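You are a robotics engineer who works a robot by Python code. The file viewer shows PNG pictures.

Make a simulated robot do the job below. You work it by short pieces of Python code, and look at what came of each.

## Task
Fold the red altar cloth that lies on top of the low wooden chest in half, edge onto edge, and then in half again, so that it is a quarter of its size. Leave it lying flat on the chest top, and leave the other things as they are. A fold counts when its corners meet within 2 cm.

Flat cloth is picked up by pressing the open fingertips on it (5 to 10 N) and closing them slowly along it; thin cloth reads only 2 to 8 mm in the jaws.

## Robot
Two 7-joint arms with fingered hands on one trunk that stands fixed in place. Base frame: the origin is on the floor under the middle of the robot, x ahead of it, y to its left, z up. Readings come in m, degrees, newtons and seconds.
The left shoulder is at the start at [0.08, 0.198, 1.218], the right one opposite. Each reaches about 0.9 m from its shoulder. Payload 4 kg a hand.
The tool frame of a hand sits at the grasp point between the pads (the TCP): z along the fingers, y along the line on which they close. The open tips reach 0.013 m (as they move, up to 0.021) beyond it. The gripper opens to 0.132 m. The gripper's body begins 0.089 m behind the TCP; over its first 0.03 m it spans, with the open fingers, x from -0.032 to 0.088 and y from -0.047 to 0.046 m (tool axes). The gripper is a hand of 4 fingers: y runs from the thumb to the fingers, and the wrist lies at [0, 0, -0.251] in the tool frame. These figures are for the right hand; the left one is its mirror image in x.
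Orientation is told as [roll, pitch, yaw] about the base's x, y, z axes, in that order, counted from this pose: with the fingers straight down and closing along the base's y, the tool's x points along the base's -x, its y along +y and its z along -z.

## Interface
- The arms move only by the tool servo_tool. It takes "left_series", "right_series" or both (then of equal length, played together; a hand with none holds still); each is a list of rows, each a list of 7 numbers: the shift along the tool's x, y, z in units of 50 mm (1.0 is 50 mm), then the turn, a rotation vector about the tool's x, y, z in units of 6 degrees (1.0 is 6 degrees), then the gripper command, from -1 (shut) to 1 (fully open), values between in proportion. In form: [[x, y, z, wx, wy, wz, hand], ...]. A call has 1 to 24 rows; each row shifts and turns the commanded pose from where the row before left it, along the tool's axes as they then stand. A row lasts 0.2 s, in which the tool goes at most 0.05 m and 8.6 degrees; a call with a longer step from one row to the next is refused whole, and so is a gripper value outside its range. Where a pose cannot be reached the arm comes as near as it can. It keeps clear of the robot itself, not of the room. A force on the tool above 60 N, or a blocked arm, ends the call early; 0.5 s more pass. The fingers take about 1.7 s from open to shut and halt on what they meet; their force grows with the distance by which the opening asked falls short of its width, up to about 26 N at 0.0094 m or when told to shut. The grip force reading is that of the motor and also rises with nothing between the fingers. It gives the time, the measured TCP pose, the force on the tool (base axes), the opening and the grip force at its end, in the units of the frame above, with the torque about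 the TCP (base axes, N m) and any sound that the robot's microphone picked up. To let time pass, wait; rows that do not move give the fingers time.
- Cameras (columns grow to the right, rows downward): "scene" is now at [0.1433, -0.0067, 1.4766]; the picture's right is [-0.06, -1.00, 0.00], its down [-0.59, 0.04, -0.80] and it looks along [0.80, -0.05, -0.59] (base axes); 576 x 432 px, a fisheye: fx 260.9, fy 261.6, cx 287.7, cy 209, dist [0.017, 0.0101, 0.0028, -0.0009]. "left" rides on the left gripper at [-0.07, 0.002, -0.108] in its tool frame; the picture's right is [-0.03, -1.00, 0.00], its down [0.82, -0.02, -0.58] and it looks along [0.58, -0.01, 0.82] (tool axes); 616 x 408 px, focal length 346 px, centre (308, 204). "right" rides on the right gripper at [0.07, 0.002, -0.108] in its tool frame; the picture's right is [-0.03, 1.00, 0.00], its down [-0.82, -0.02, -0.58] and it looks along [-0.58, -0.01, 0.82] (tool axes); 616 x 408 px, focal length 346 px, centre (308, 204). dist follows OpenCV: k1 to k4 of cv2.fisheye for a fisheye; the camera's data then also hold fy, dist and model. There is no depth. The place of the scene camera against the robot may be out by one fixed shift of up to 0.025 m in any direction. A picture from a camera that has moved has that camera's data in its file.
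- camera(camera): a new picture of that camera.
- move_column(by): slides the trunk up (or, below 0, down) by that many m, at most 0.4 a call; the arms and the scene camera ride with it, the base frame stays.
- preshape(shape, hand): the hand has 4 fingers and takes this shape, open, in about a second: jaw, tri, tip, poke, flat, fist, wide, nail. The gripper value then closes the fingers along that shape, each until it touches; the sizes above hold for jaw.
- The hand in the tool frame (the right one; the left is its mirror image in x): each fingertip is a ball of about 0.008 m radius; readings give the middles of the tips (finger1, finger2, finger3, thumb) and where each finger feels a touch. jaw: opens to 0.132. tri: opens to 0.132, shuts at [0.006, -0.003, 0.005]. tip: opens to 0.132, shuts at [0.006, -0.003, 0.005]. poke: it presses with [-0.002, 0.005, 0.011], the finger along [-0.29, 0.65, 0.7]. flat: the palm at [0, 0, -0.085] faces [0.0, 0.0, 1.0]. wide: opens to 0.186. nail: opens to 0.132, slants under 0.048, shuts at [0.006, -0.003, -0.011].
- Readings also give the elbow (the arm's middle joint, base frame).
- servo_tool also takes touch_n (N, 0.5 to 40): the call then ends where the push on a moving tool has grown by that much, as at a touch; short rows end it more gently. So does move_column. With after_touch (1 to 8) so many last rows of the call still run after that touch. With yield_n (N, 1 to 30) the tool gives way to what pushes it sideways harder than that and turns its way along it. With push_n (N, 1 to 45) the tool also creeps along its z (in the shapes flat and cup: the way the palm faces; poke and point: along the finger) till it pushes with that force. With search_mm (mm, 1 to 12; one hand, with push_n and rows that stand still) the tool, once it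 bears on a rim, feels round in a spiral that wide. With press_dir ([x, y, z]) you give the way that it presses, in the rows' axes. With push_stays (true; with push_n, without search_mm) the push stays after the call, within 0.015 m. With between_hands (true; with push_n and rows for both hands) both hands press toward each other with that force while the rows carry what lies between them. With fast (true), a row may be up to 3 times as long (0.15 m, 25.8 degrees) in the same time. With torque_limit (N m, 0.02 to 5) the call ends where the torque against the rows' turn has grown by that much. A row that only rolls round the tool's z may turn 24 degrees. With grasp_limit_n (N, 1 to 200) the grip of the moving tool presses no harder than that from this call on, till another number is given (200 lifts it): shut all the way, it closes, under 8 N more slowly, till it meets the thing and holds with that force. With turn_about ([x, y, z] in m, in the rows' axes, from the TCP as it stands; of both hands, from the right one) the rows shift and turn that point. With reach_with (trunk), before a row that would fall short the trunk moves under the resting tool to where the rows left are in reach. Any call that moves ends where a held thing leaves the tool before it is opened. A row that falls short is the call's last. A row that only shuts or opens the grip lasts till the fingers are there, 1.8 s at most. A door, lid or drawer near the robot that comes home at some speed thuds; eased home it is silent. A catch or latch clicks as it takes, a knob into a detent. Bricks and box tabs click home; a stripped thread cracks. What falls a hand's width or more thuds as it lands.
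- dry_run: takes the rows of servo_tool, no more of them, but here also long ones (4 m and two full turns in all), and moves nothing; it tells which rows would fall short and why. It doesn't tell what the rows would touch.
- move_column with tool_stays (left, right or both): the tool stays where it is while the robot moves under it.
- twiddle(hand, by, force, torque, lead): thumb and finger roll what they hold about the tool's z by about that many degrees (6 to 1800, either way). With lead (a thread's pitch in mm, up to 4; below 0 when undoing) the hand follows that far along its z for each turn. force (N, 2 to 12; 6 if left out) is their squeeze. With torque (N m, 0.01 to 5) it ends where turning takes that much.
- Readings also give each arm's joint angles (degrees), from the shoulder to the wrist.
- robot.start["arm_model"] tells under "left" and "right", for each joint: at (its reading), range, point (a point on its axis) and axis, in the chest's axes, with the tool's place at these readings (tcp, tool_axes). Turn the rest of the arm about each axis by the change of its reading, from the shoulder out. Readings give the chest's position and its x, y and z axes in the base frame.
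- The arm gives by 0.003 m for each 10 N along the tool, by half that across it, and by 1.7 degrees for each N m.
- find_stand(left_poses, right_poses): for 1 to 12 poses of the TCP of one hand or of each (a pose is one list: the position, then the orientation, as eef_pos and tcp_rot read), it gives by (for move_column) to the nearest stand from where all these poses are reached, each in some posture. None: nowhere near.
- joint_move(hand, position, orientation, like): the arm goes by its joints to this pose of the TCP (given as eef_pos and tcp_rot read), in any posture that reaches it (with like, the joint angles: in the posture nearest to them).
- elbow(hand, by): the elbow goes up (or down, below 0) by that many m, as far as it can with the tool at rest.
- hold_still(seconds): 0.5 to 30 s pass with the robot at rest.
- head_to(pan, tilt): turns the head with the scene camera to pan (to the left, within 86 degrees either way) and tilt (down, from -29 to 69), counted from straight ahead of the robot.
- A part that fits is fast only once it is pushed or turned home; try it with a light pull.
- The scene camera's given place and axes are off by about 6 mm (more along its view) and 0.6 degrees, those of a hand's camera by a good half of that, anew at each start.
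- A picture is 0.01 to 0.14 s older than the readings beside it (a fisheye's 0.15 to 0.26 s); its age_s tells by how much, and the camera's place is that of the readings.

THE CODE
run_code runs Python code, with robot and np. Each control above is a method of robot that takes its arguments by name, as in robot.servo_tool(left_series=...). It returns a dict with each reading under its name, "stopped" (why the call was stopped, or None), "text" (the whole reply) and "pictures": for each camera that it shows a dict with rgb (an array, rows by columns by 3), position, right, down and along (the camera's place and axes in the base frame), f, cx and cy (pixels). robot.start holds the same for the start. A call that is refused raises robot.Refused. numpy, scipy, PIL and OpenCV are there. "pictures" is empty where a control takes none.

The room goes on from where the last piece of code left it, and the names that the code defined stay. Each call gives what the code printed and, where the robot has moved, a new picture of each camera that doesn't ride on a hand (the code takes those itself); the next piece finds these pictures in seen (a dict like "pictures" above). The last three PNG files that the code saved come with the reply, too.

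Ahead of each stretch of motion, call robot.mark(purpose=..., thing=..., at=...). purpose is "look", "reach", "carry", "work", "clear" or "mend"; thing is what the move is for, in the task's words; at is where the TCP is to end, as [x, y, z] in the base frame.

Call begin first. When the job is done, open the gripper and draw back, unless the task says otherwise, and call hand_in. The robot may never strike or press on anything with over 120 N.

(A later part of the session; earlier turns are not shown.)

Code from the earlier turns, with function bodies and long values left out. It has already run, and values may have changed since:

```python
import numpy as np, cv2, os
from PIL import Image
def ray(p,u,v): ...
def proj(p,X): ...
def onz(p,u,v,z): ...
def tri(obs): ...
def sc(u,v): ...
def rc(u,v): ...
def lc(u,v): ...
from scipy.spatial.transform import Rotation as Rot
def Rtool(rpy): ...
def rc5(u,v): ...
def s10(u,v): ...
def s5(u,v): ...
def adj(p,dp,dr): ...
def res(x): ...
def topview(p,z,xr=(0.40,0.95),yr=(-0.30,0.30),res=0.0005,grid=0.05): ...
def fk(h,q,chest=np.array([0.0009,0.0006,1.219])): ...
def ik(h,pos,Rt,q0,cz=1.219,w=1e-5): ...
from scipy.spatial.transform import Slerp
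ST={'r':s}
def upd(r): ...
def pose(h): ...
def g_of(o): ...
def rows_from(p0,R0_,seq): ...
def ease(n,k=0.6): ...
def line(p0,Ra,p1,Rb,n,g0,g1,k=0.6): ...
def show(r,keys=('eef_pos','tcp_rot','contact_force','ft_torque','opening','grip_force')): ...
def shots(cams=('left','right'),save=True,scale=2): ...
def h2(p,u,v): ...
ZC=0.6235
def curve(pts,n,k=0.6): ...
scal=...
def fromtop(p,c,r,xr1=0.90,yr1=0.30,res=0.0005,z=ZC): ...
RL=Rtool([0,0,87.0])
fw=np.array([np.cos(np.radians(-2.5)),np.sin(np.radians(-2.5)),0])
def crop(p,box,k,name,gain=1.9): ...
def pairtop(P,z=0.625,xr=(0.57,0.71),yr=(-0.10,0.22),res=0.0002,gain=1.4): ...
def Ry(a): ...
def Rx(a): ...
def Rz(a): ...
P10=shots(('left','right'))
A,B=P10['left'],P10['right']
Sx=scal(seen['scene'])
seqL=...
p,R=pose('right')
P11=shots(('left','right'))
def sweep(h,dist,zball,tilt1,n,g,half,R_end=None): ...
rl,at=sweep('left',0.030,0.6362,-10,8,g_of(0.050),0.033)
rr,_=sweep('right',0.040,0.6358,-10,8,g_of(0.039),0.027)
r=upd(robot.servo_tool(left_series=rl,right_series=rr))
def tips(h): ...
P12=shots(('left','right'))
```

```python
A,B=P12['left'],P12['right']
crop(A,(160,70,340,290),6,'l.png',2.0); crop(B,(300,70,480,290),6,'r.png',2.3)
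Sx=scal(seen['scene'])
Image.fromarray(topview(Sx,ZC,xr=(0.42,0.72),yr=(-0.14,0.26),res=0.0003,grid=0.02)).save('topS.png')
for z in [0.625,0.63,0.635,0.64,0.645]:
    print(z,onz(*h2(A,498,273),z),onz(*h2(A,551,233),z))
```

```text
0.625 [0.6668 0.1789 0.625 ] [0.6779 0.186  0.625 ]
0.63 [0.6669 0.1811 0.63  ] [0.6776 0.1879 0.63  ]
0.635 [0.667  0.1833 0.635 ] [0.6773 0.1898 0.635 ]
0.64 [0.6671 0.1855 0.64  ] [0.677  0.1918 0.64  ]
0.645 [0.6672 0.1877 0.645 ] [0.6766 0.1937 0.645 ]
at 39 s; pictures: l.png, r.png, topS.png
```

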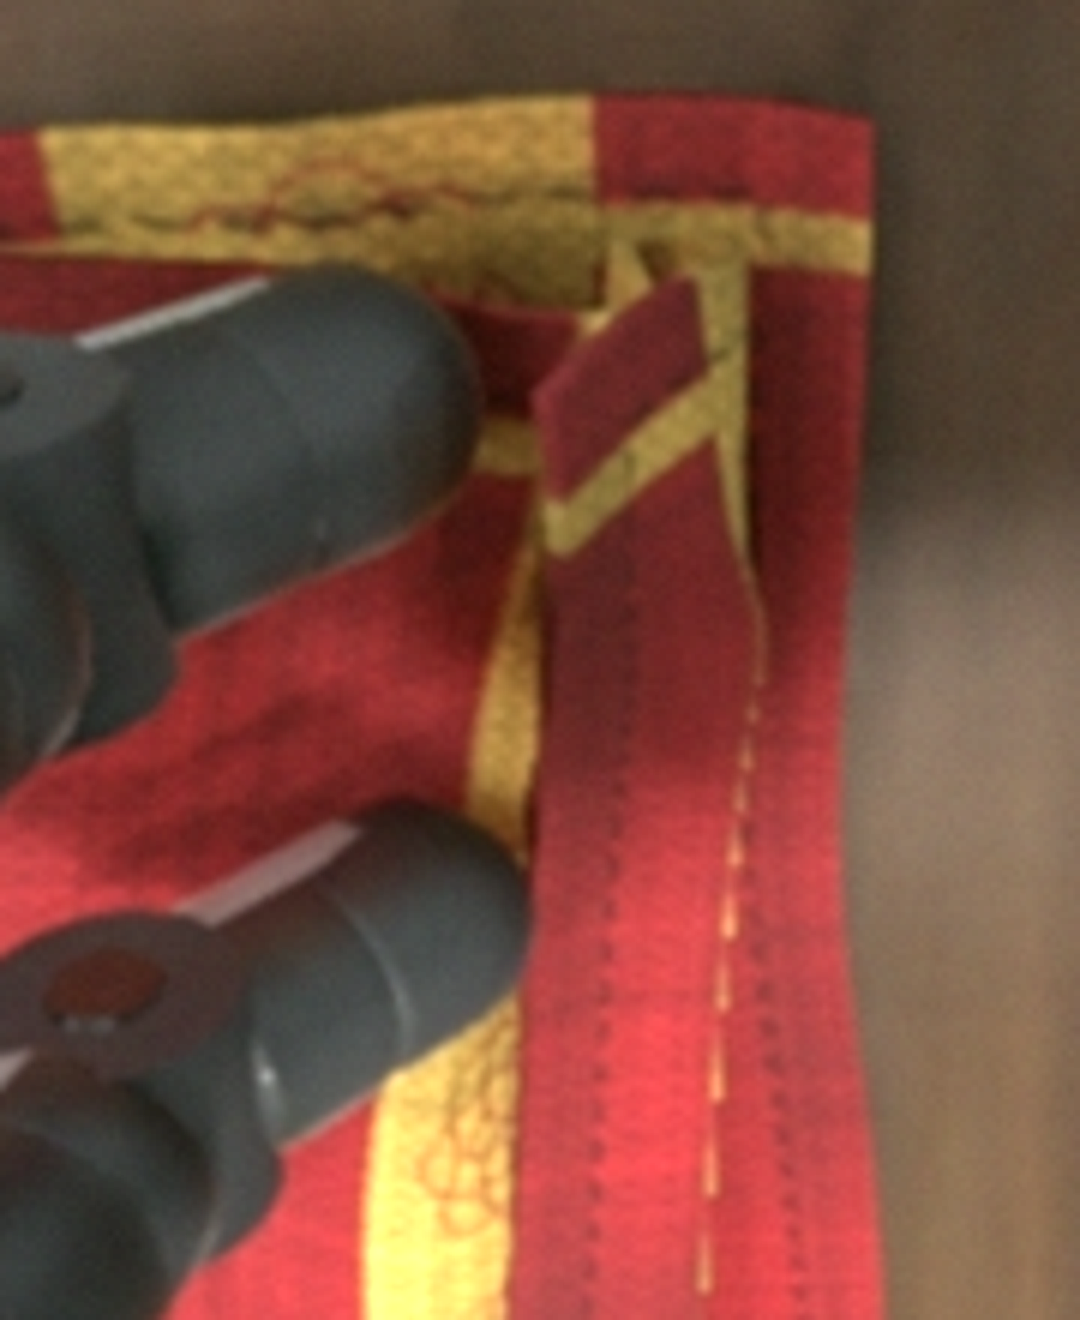

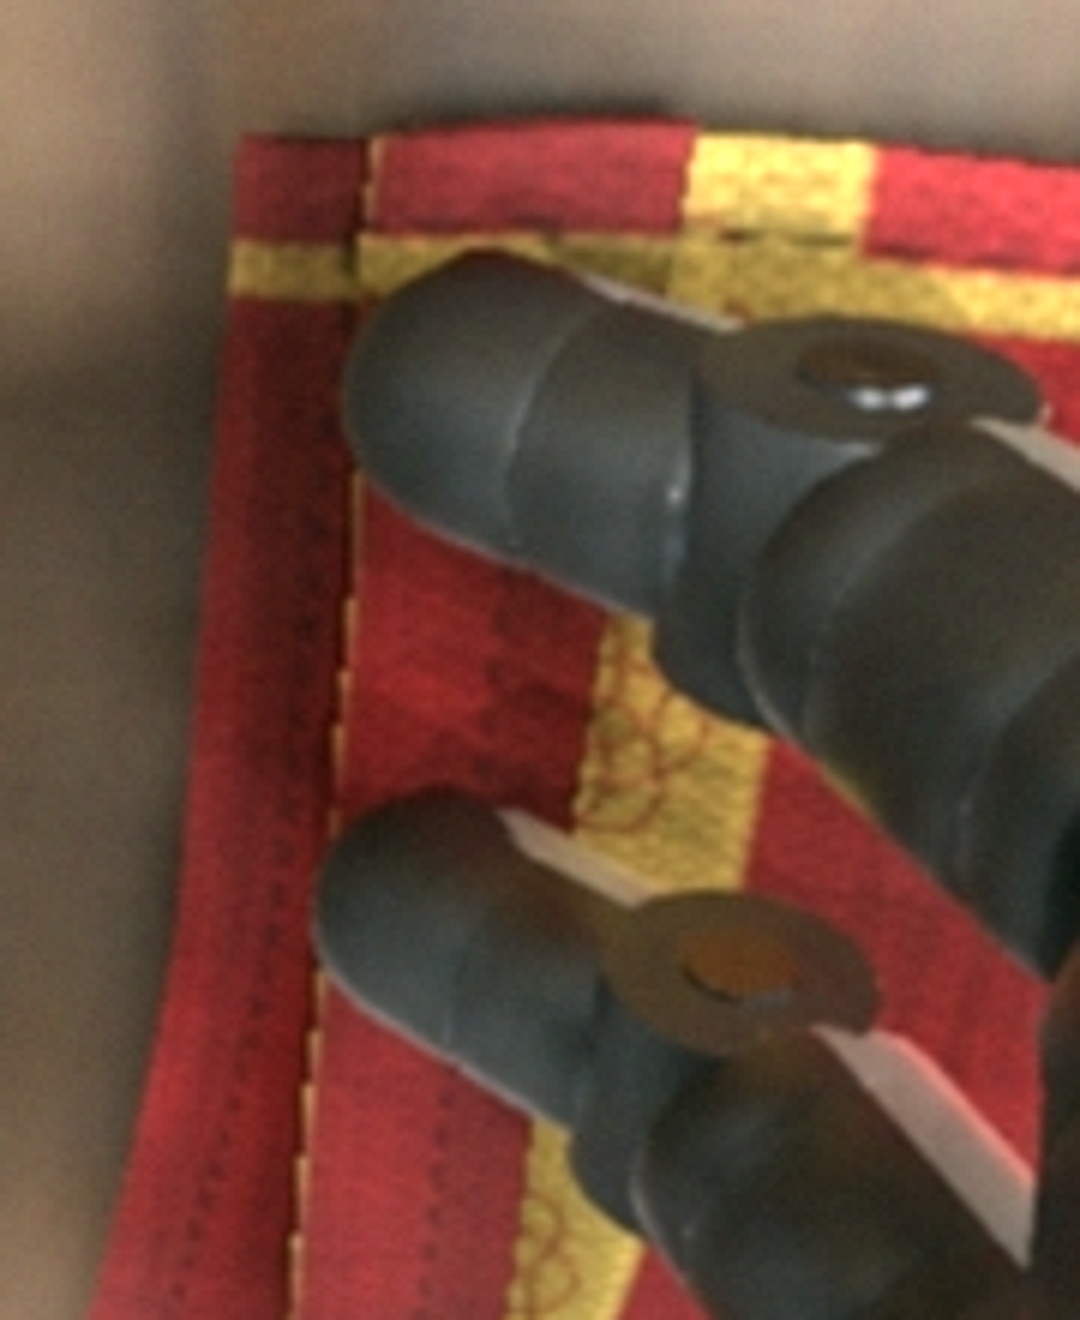

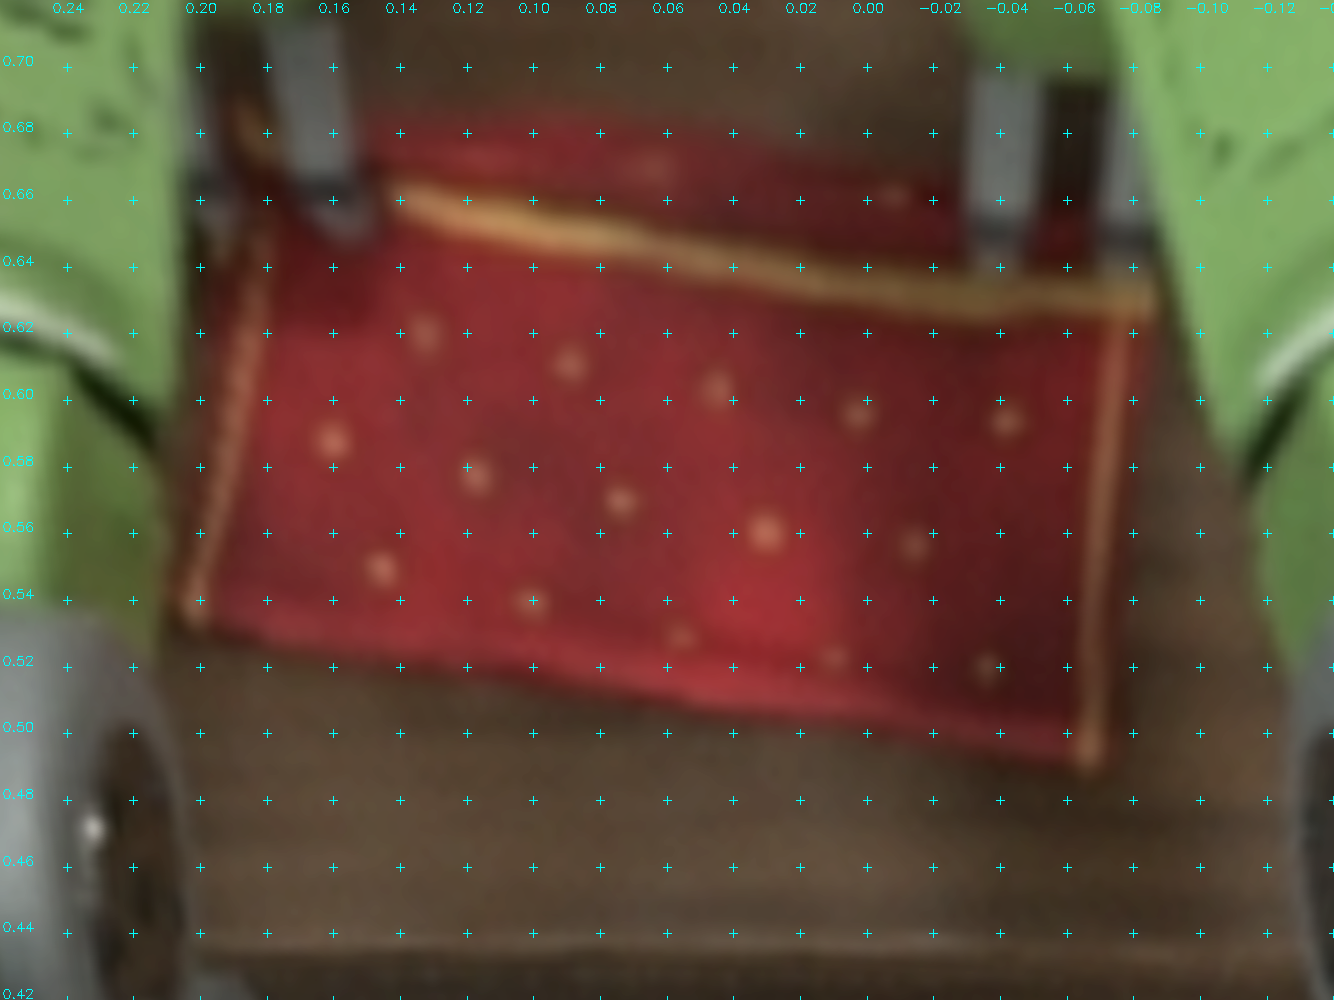

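```python
p,R=pose('left')
b0=p+R@np.array([0,0.033,0.005])
sl=Slerp([0,1],Rot.from_matrix([R,RL]))
seq=[]
ops=[0.044,0.037,0.030,0.023,0.016,0.009,0.0,0.0,0.0]
for i,o in enumerate(ops):
    Rt=sl(min(1,(i+1)/3)).as_matrix()
    b=b0+fw*0.007*min(1,max(0,(i-1)/5)); b[2]=b0[2]+(0.6342-b0[2])*min(1,(i+1)/3); b[1]+=0.002*min(1,(i+1)/3)
    seq.append((b-Rt@np.array([0,o/2+0.008,0.005]),Rt,g_of(o)))
rl=rows_from(p,R,seq)
p,R=pose('right')
pts=[p,p+[-0.002,0,0.015],[0.632,-0.052,0.688]]
sl=Slerp([0,1],Rot.from_matrix([R,RL]))
rr=rows_from(p,R,[(q,sl(t).as_matrix(),g_of(0.039+(0.032-0.039)*min(1,2*t))) for q,t in zip(curve(pts,len(ops)),np.minimum(ease(len(ops)),1))])
robot.mark(purpose='mend',thing='raised top corner of the red altar cloth',at=seq[-1][0].tolist())
r=upd(robot.servo_tool(left_series=rl,right_series=rr)); show(r,('eef_pos','tcp_rot','contact_force','opening','grip_force','fingertips'))
print(tips('left'))
P13=shots(('left','right'))
```

```text
t 41.4 stopped None chest [0.0033, 0.0002, 1.112]
left eef_pos=[0.6692, 0.1657, 0.6401] tcp_rot=[-0.1, -0.2, 87.0] contact_force=[0.1, -0.2, 4.0] opening=0.0 grip_force=3.1 fingertips=[[-0.0188, 0.0084, 0.0071], [0.0178, 0.008, 0.0078], [0.0182, -0.0071, 0.0064], [-0.0178, -0.0073, 0.0071]]
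right eef_pos=[0.6318, -0.0537, 0.6874] tcp_rot=[-0.1, -0.3, 86.9] contact_force=[-0.2, 0.1, -0.2] opening=0.0328 grip_force=0.0 fingertips=[[0.0179, 0.0239, 0.0051], [-0.0182, 0.0238, 0.0051], [-0.0175, -0.024, 0.0053], [0.0185, -0.024, 0.0046]]
[[0.6618 0.1849 0.6331]
 [0.6603 0.1484 0.6322]
 [0.6754 0.1472 0.6336]
 [0.6774 0.1831 0.6331]]
at 41 s; pictures: scene, left.png, right.png
```

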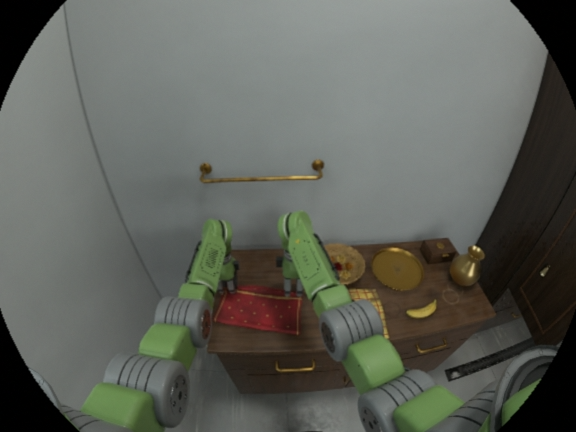

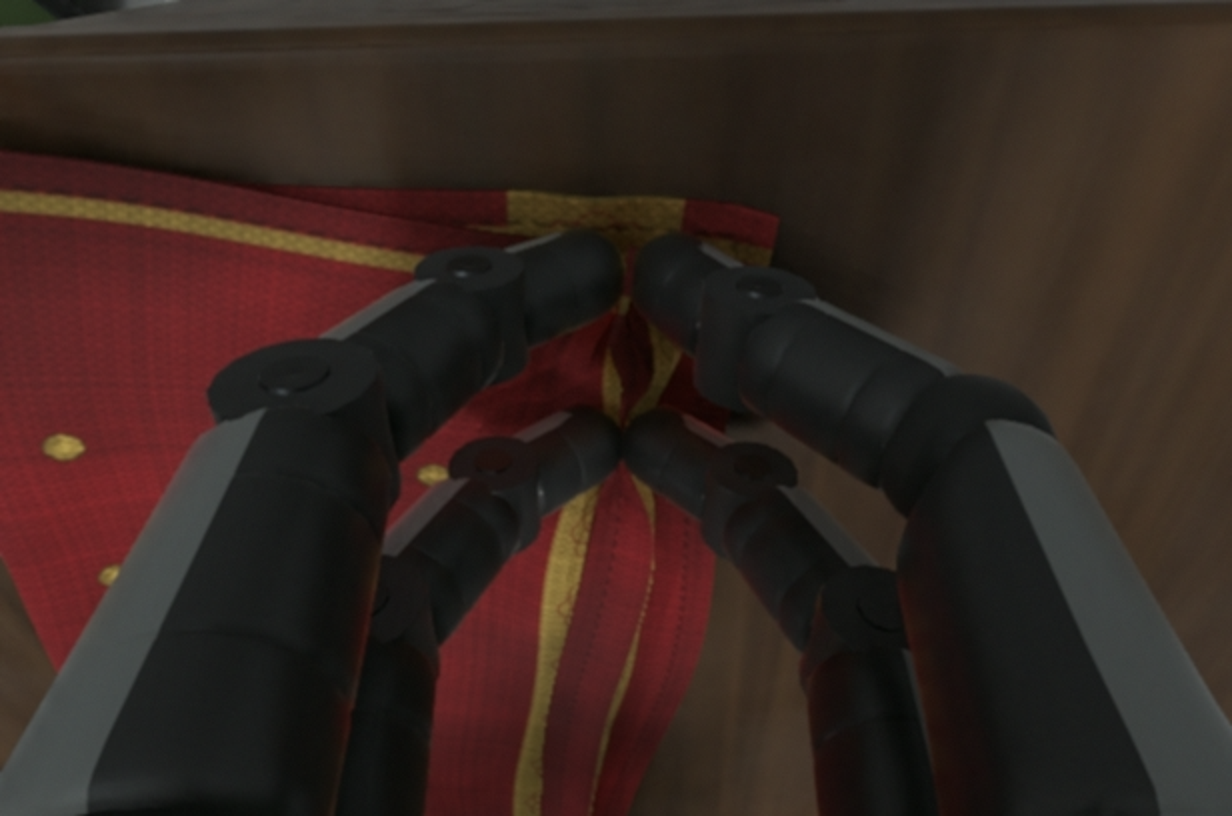

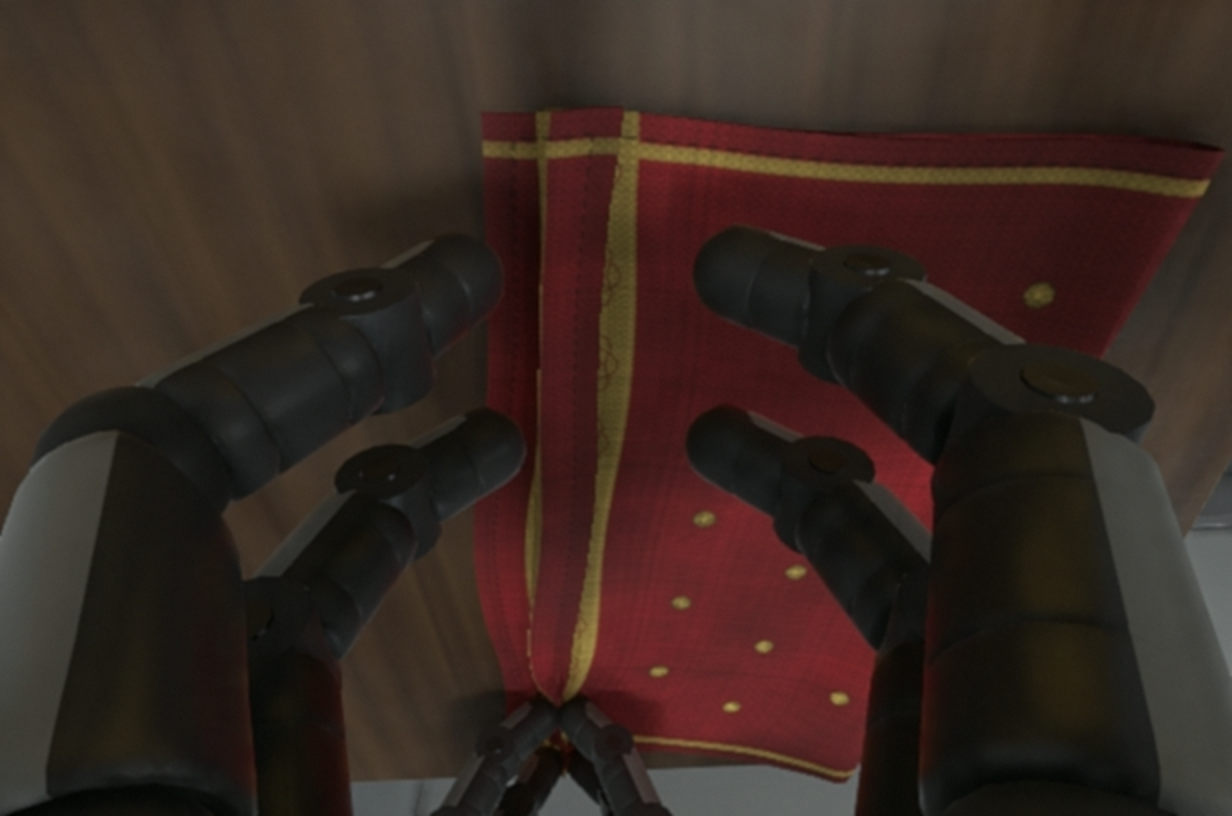

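```python
p,R=pose('left')
pts=[p,p+[-0.003,0,0.012],p+[-0.018,0,0.032]]
rl=rows_from(p,R,[(q,R,-1) for q in curve(pts,5)])
robot.mark(purpose='mend',thing='top layer of the red altar cloth: peel it back',at=[0.39,0.165,0.66])
r=upd(robot.servo_tool(left_series=rl)); show(r,('eef_pos','tcp_rot','contact_force','opening','grip_force','fingertips'))
P14=shots(('left','right'))
```

```text
t 42.8 stopped None chest [0.0035, 0.0004, 1.1119]
left eef_pos=[0.6497, 0.1677, 0.669] tcp_rot=[-0.1, -0.2, 86.9] contact_force=[-0.2, -0.2, 0.8] opening=0.0 grip_force=26.0 fingertips=[[-0.0185, 0.0067, 0.007], [0.0175, 0.0047, 0.0062], [0.0178, -0.004, 0.0054], [-0.0173, -0.0062, 0.0057]]
right eef_pos=[0.6316, -0.0532, 0.6875] tcp_rot=[0.0, -0.3, 86.9] contact_force=[-0.3, -0.2, 1.0] opening=0.0328 grip_force=0.1 fingertips=[[0.0179, 0.0239, 0.0051], [-0.0182, 0.0238, 0.0051], [-0.0175, -0.024, 0.0053], [0.0185, -0.024, 0.0046]]
at 43 s; pictures: scene, left.png, right.png
```

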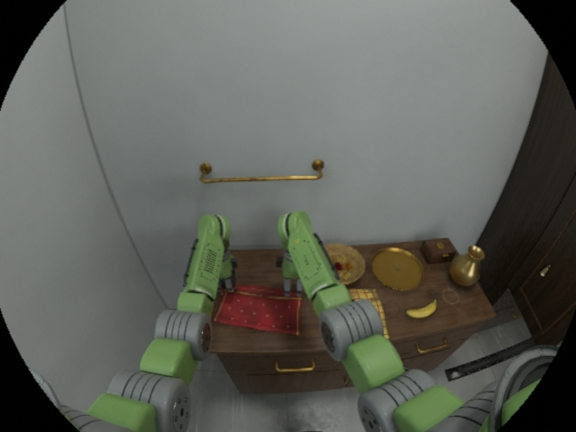

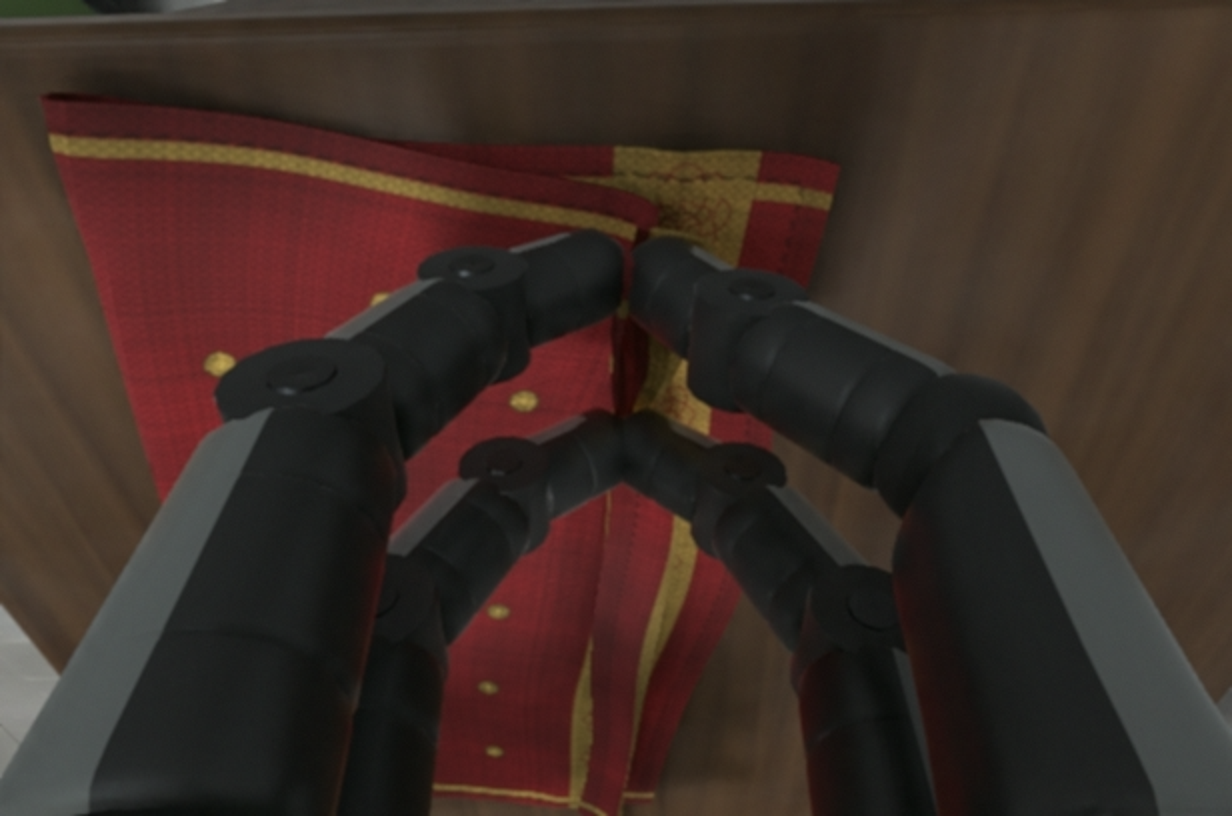

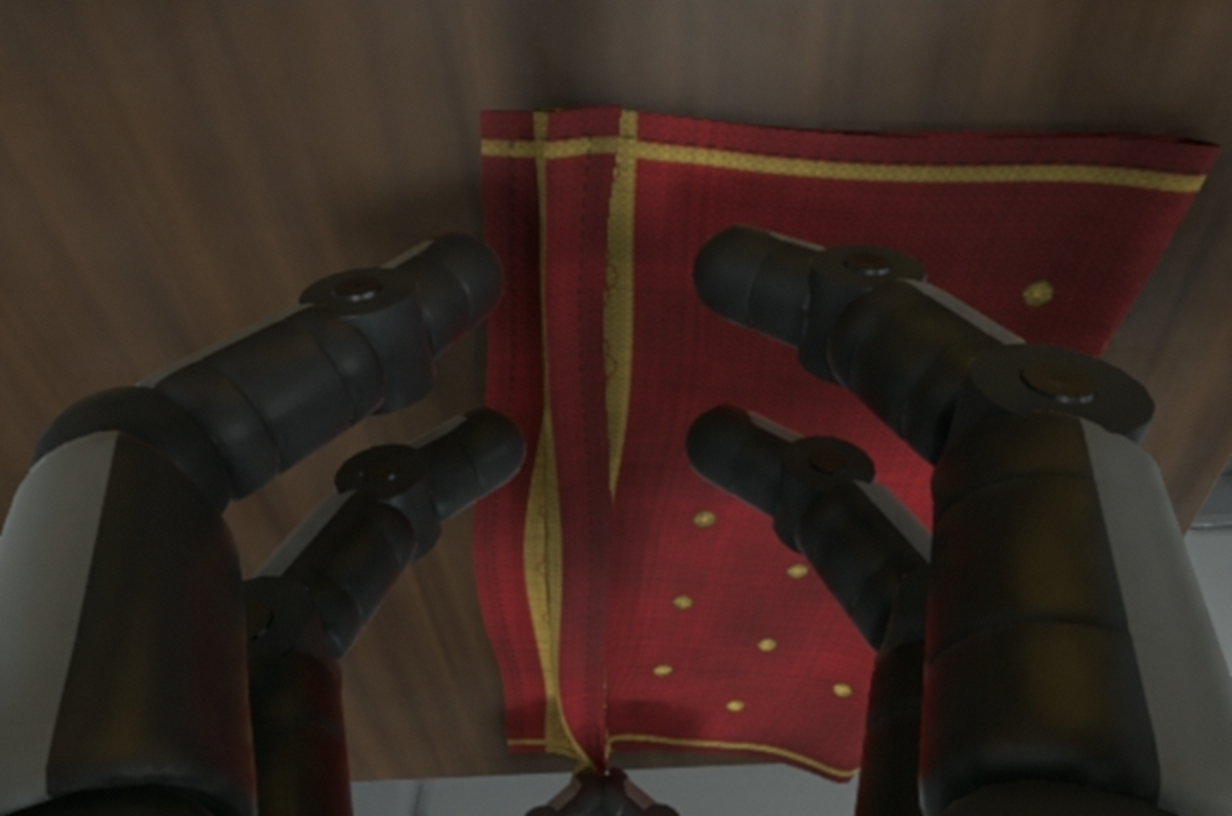

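```python
p,R=pose('left')
pts=[p,[0.650,0.165,0.70],[0.652,0.157,0.732]]
rl=rows_from(p,R,[(q,R,-1) for q in curve(pts,7)])
d=robot.dry_run(left_series=rl);print(d['text'])
robot.mark(purpose='mend',thing='top layer of the red altar cloth: lift its edge',at=[0.652,0.157,0.732])
r=upd(robot.servo_tool(left_series=rl)); show(r,('eef_pos','tcp_rot','contact_force','opening','grip_force','fingertips'))
P15=shots(('left','right'))
Sx=scal(robot.camera(camera='scene')['pictures']['scene'])
Image.fromarray(topview(Sx,ZC,xr=(0.42,0.82),yr=(-0.14,0.26),res=0.0004,grid=0.02)).save('topS.png')
```

```text
every row is in reach
left fingertips at the last pose, as now bent (base frame): [[0.646, 0.174, 0.727], [0.646, 0.138, 0.727], [0.655, 0.138, 0.727], [0.659, 0.173, 0.728]]
t 44.4 stopped None chest [0.0037, 0.0003, 1.1119]
left eef_pos=[0.6528, 0.1573, 0.733] tcp_rot=[-0.1, -0.3, 86.9] contact_force=[0.0, 0.2, 0.2] opening=0.0 grip_force=25.7 fingertips=[[-0.0185, 0.0067, 0.007], [0.0175, 0.0047, 0.0062], [0.0178, -0.004, 0.0054], [-0.0173, -0.0062, 0.0057]]
right eef_pos=[0.6317, -0.0533, 0.6873] tcp_rot=[0.0, -0.3, 86.9] contact_force=[0.0, -0.3, 0.2] opening=0.0328 grip_force=0.0 fingertips=[[0.0179, 0.0239, 0.0051], [-0.0182, 0.0238, 0.0051], [-0.0175, -0.024, 0.0053], [0.0185, -0.024, 0.0046]]
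at 45 s; pictures: scene, left.png, right.png, topS.png
```

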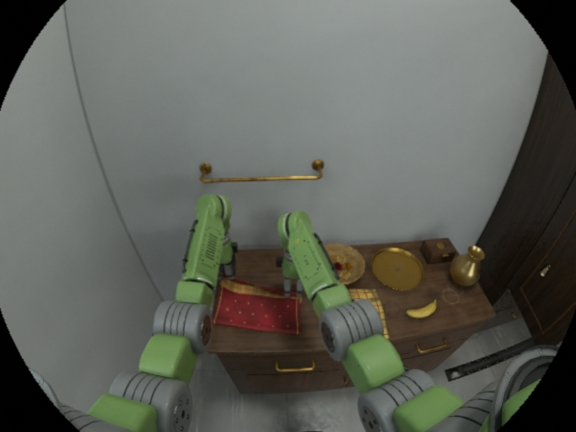

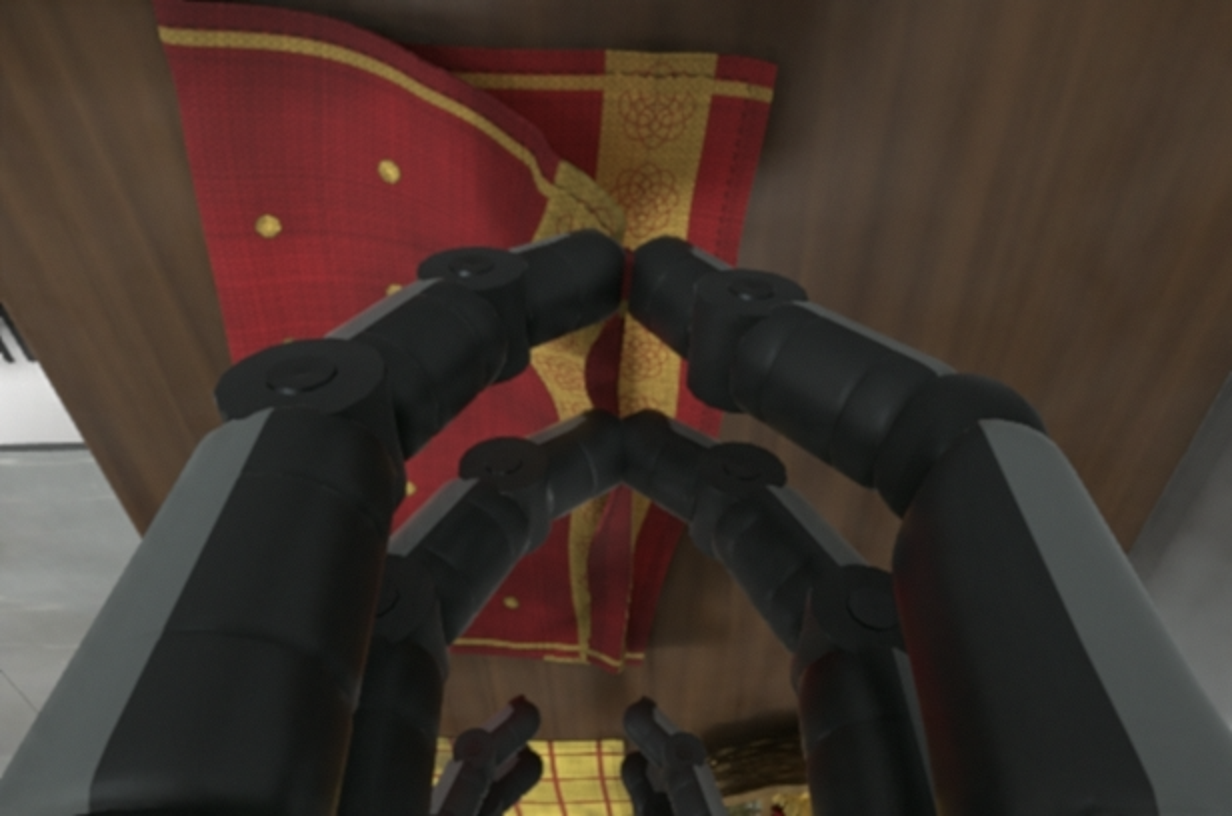

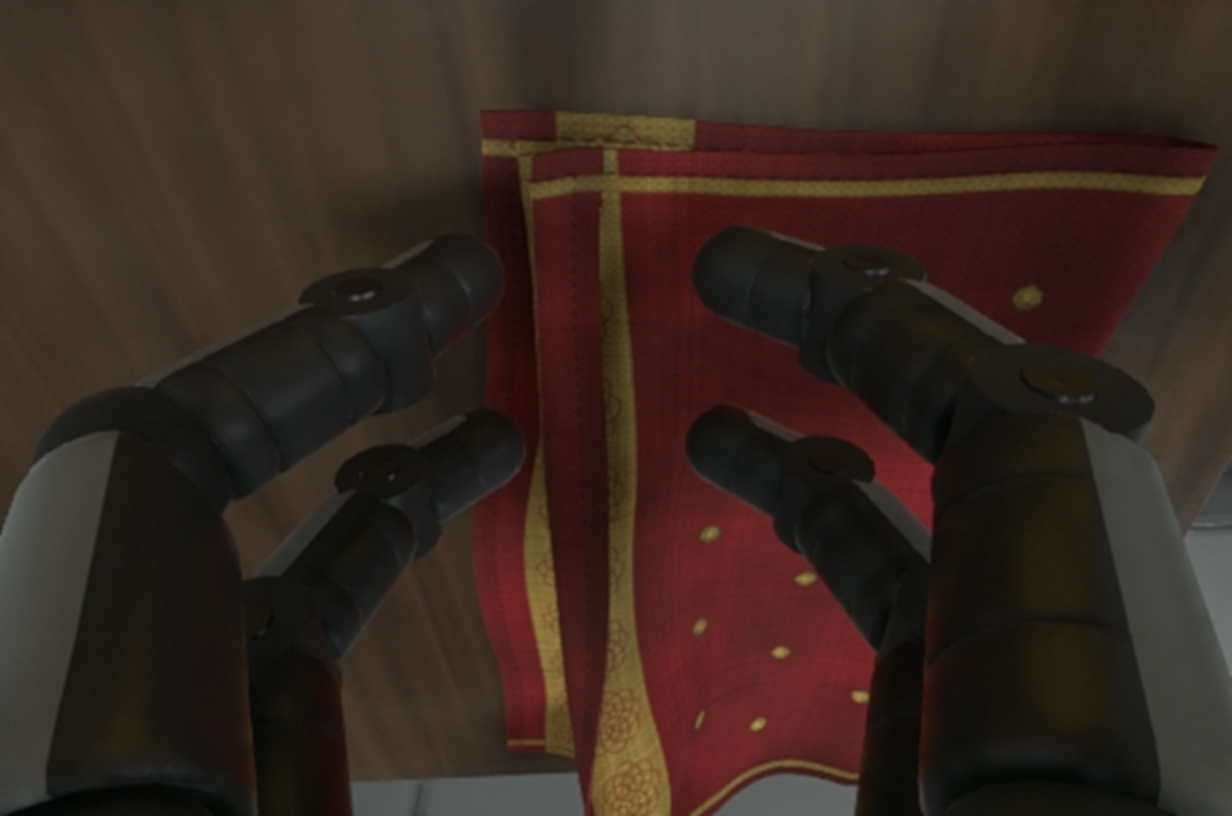

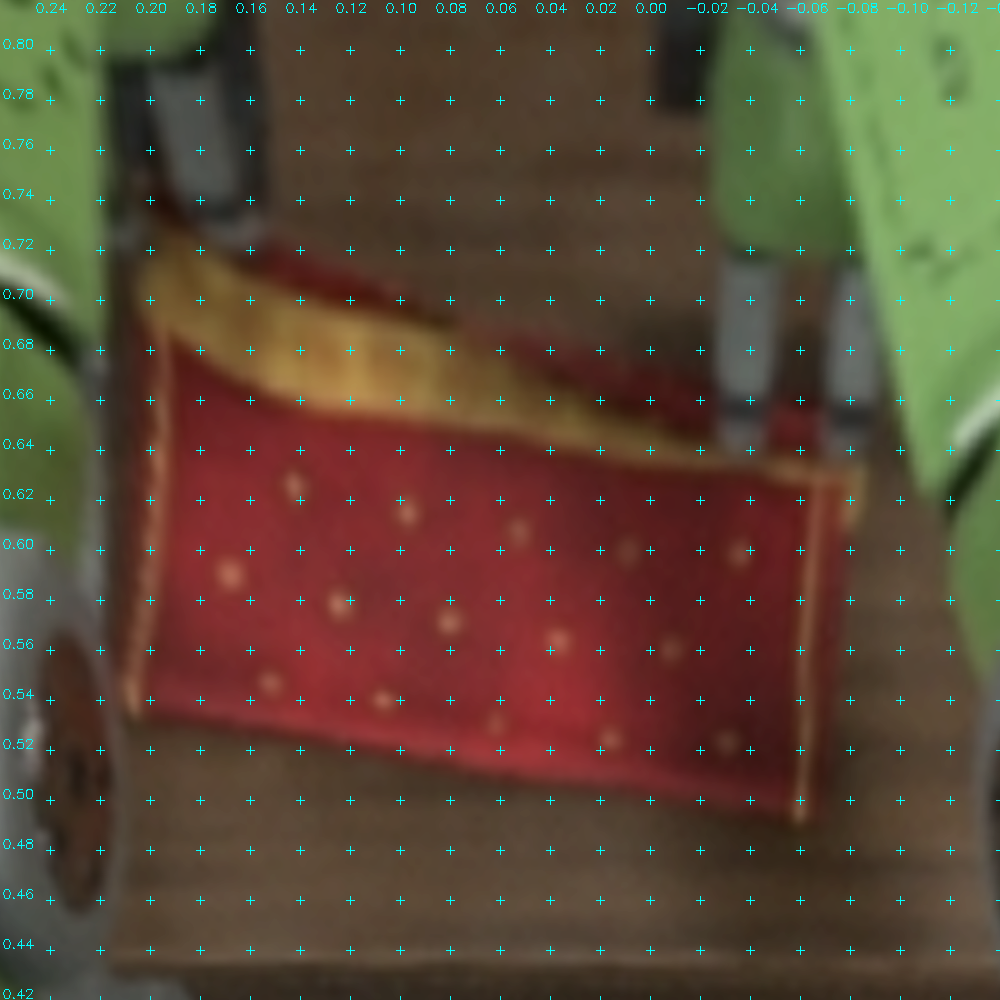

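```python
A,B=P15['left'],P15['right']
crop(A,(220,280,360,380),10,'l.png',2.2)
crop(B,(220,40,380,220),7,'r.png',2.2)
print('crease end',tri([h2(A,621,670),h2(B,519,157)]))
print('bottom corner',tri([h2(A,644,661),h2(B,481,111)]))
print('dot',tri([h2(A,511,603),fromtop(Sx,741,552,0.82,0.26,0.0004)]))
for uv in [(519,157),(602,148),(530,250),(601,250),(538,350),(603,350),(541,450),(608,450)]:
    print(uv,[onz(*h2(B,*uv),z)[:2] for z in (0.627,0.637)])
```

```text
crease end (array([ 0.6508, -0.0798,  0.6337]), [0.0014, 0.0014])
bottom corner (array([ 0.6611, -0.0881,  0.6226]), [0.0, 0.0])
dot (array([ 0.5981, -0.0365,  0.6259]), [0.0003, 0.0003])
(519, 157) [array([ 0.6533, -0.0782]), array([ 0.6517, -0.0808])]
(602, 148) [array([ 0.6334, -0.0787]), array([ 0.633 , -0.0813])]
(530, 250) [array([ 0.6542, -0.0548]), array([ 0.6526, -0.0589])]
(601, 250) [array([ 0.636 , -0.0534]), array([ 0.6354, -0.0575])]
(538, 350) [array([ 0.6565, -0.0251]), array([ 0.6547, -0.0309])]
(603, 350) [array([ 0.6382, -0.0237]), array([ 0.6375, -0.0296])]
(541, 450) [array([0.6608, 0.0109]), array([0.6587, 0.0029])]
(608, 450) [array([0.6399, 0.0126]), array([0.6391, 0.0045])]
at 45 s; pictures: l.png, r.png
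```

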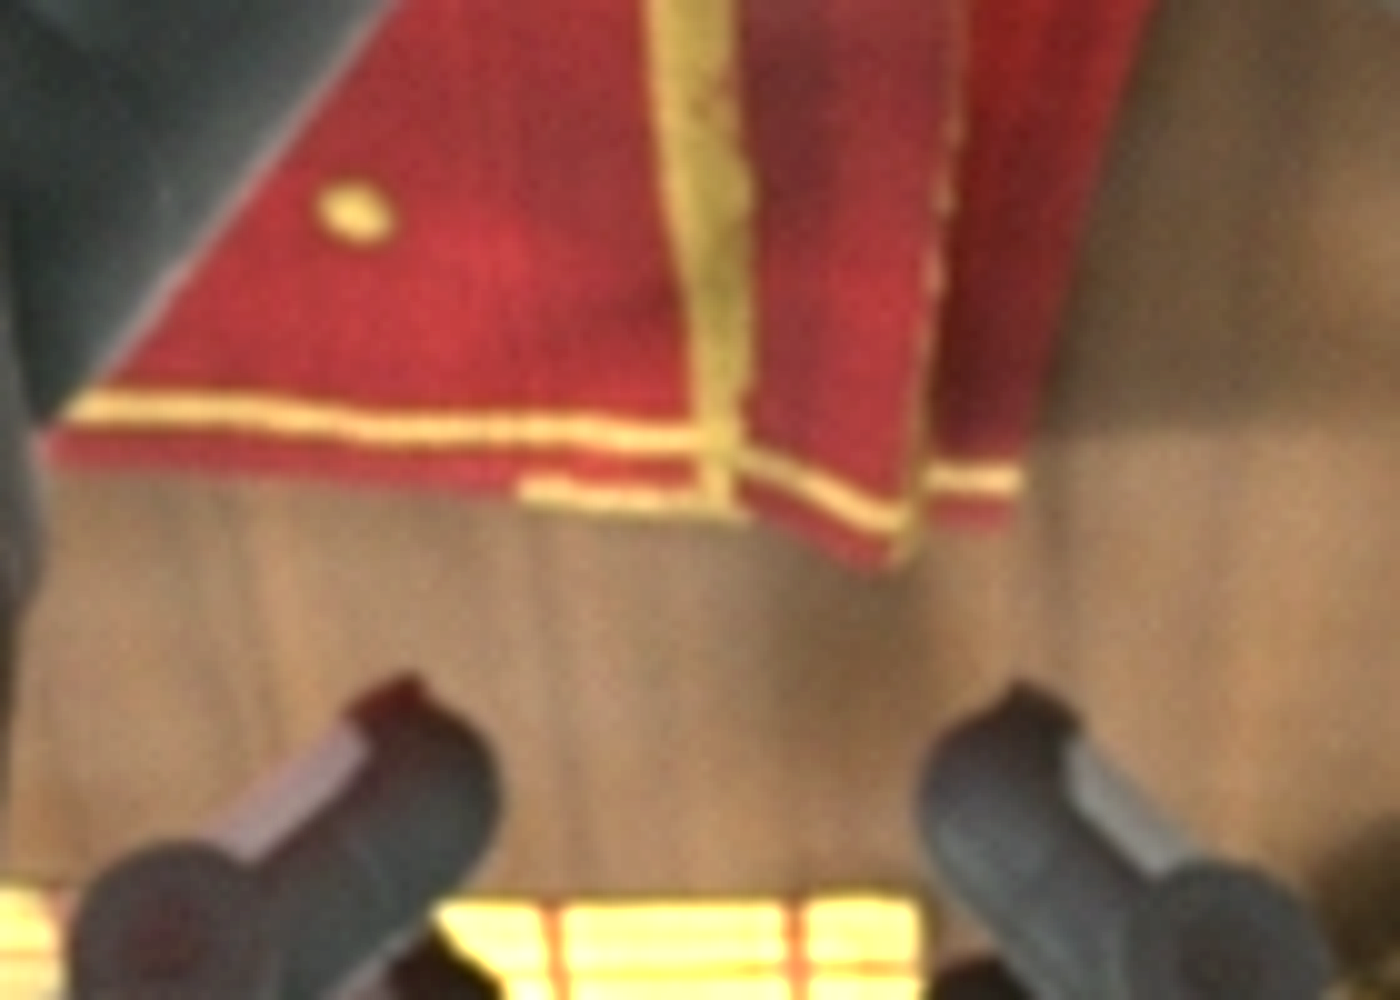

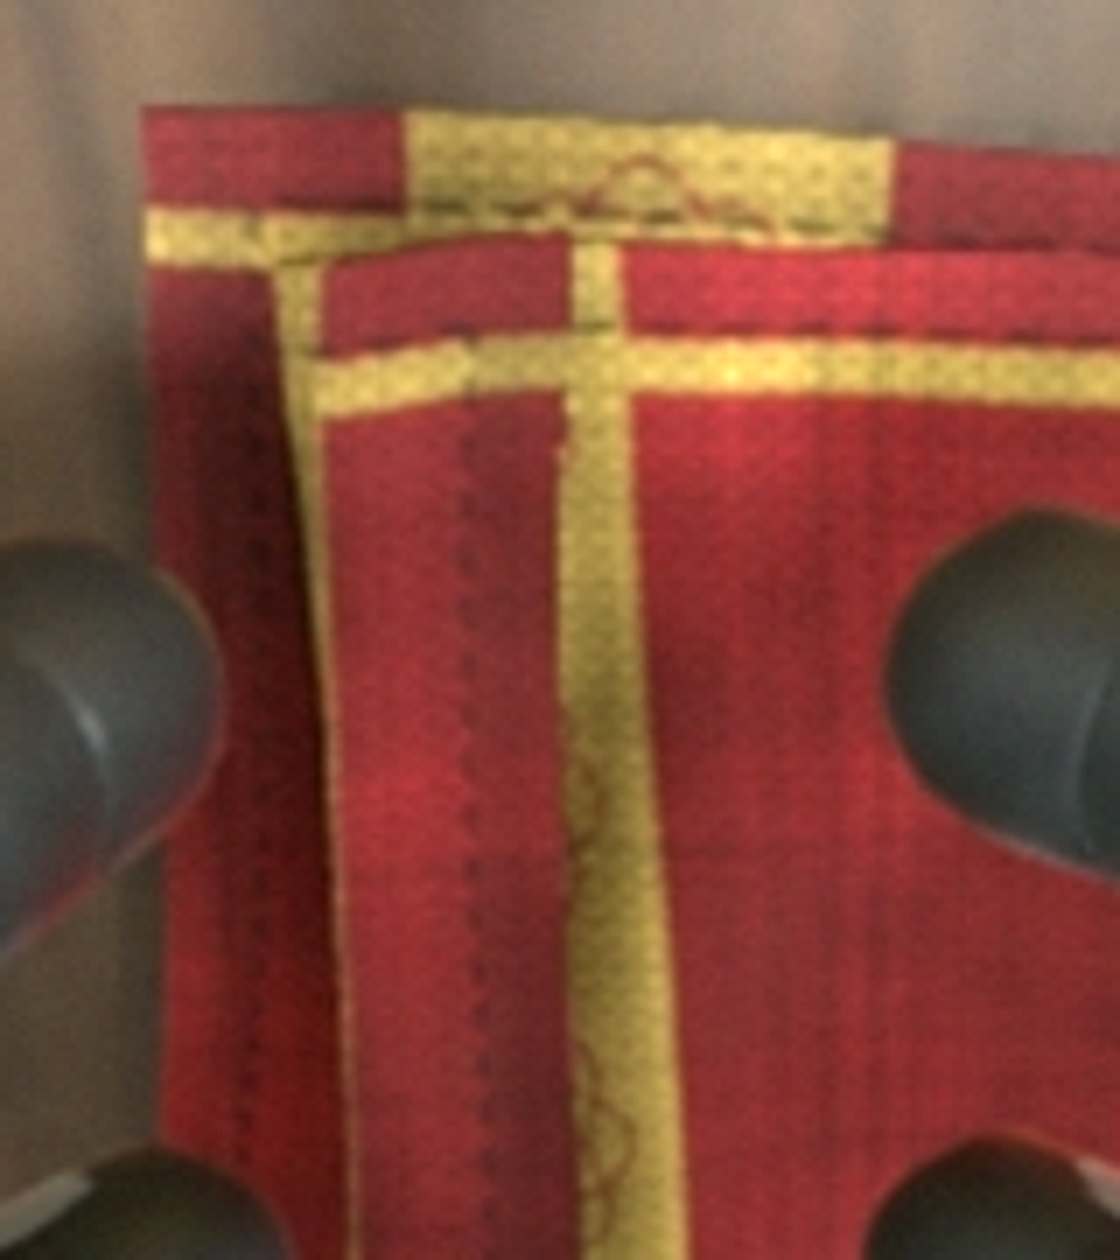

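```python
p,R=pose('right')
RR_=Rtool([0,0,86.0])
tg=np.array([0.646,-0.0525,0.6405])
pts=[p,[0.644,-0.0525,0.662],tg]
seq=[(q,RR_,g_of(0.032)) for q in curve(pts,6)]
for i,o in enumerate([0.026,0.020,0.014,0.008,0.0,0.0,0.0,0.0]):
    seq.append((tg-fw*0.006*min(1,(i+1)/4),RR_,g_of(o)))
rr=rows_from(p,R,seq)
robot.mark(purpose='mend',thing='right top corner of the red altar cloth',at=seq[-1][0].tolist())
r=upd(robot.servo_tool(right_series=rr)); show(r,('eef_pos','tcp_rot','contact_force','opening','grip_force','fingertips'))
print(tips('right'))
P16=shots(('left','right'))
```

```text
t 48.1 stopped None chest [0.0047, -0.0005, 1.1109]
left eef_pos=[0.6528, 0.1574, 0.7327] tcp_rot=[0.0, -0.2, 87.0] contact_force=[0.5, 0.3, 0.4] opening=0.0 grip_force=25.9 fingertips=[[-0.0185, 0.0067, 0.007], [0.0175, 0.0047, 0.0062], [0.0178, -0.004, 0.0054], [-0.0173, -0.0062, 0.0057]]
right eef_pos=[0.6403, -0.0493, 0.6408] tcp_rot=[0.2, 0.0, 86.1] contact_force=[0.6, 0.6, -0.3] opening=0.0 grip_force=25.8 fingertips=[[0.0177, 0.0057, 0.0065], [-0.0173, 0.0037, 0.006], [-0.0178, -0.0044, 0.0057], [0.0176, -0.0042, 0.0062]]
[[ 0.6334 -0.0666  0.6343]
 [ 0.6378 -0.0318  0.6348]
 [ 0.6459 -0.0318  0.6351]
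 [ 0.6433 -0.0671  0.6346]]
at 48 s; pictures: scene, left.png, right.png
```

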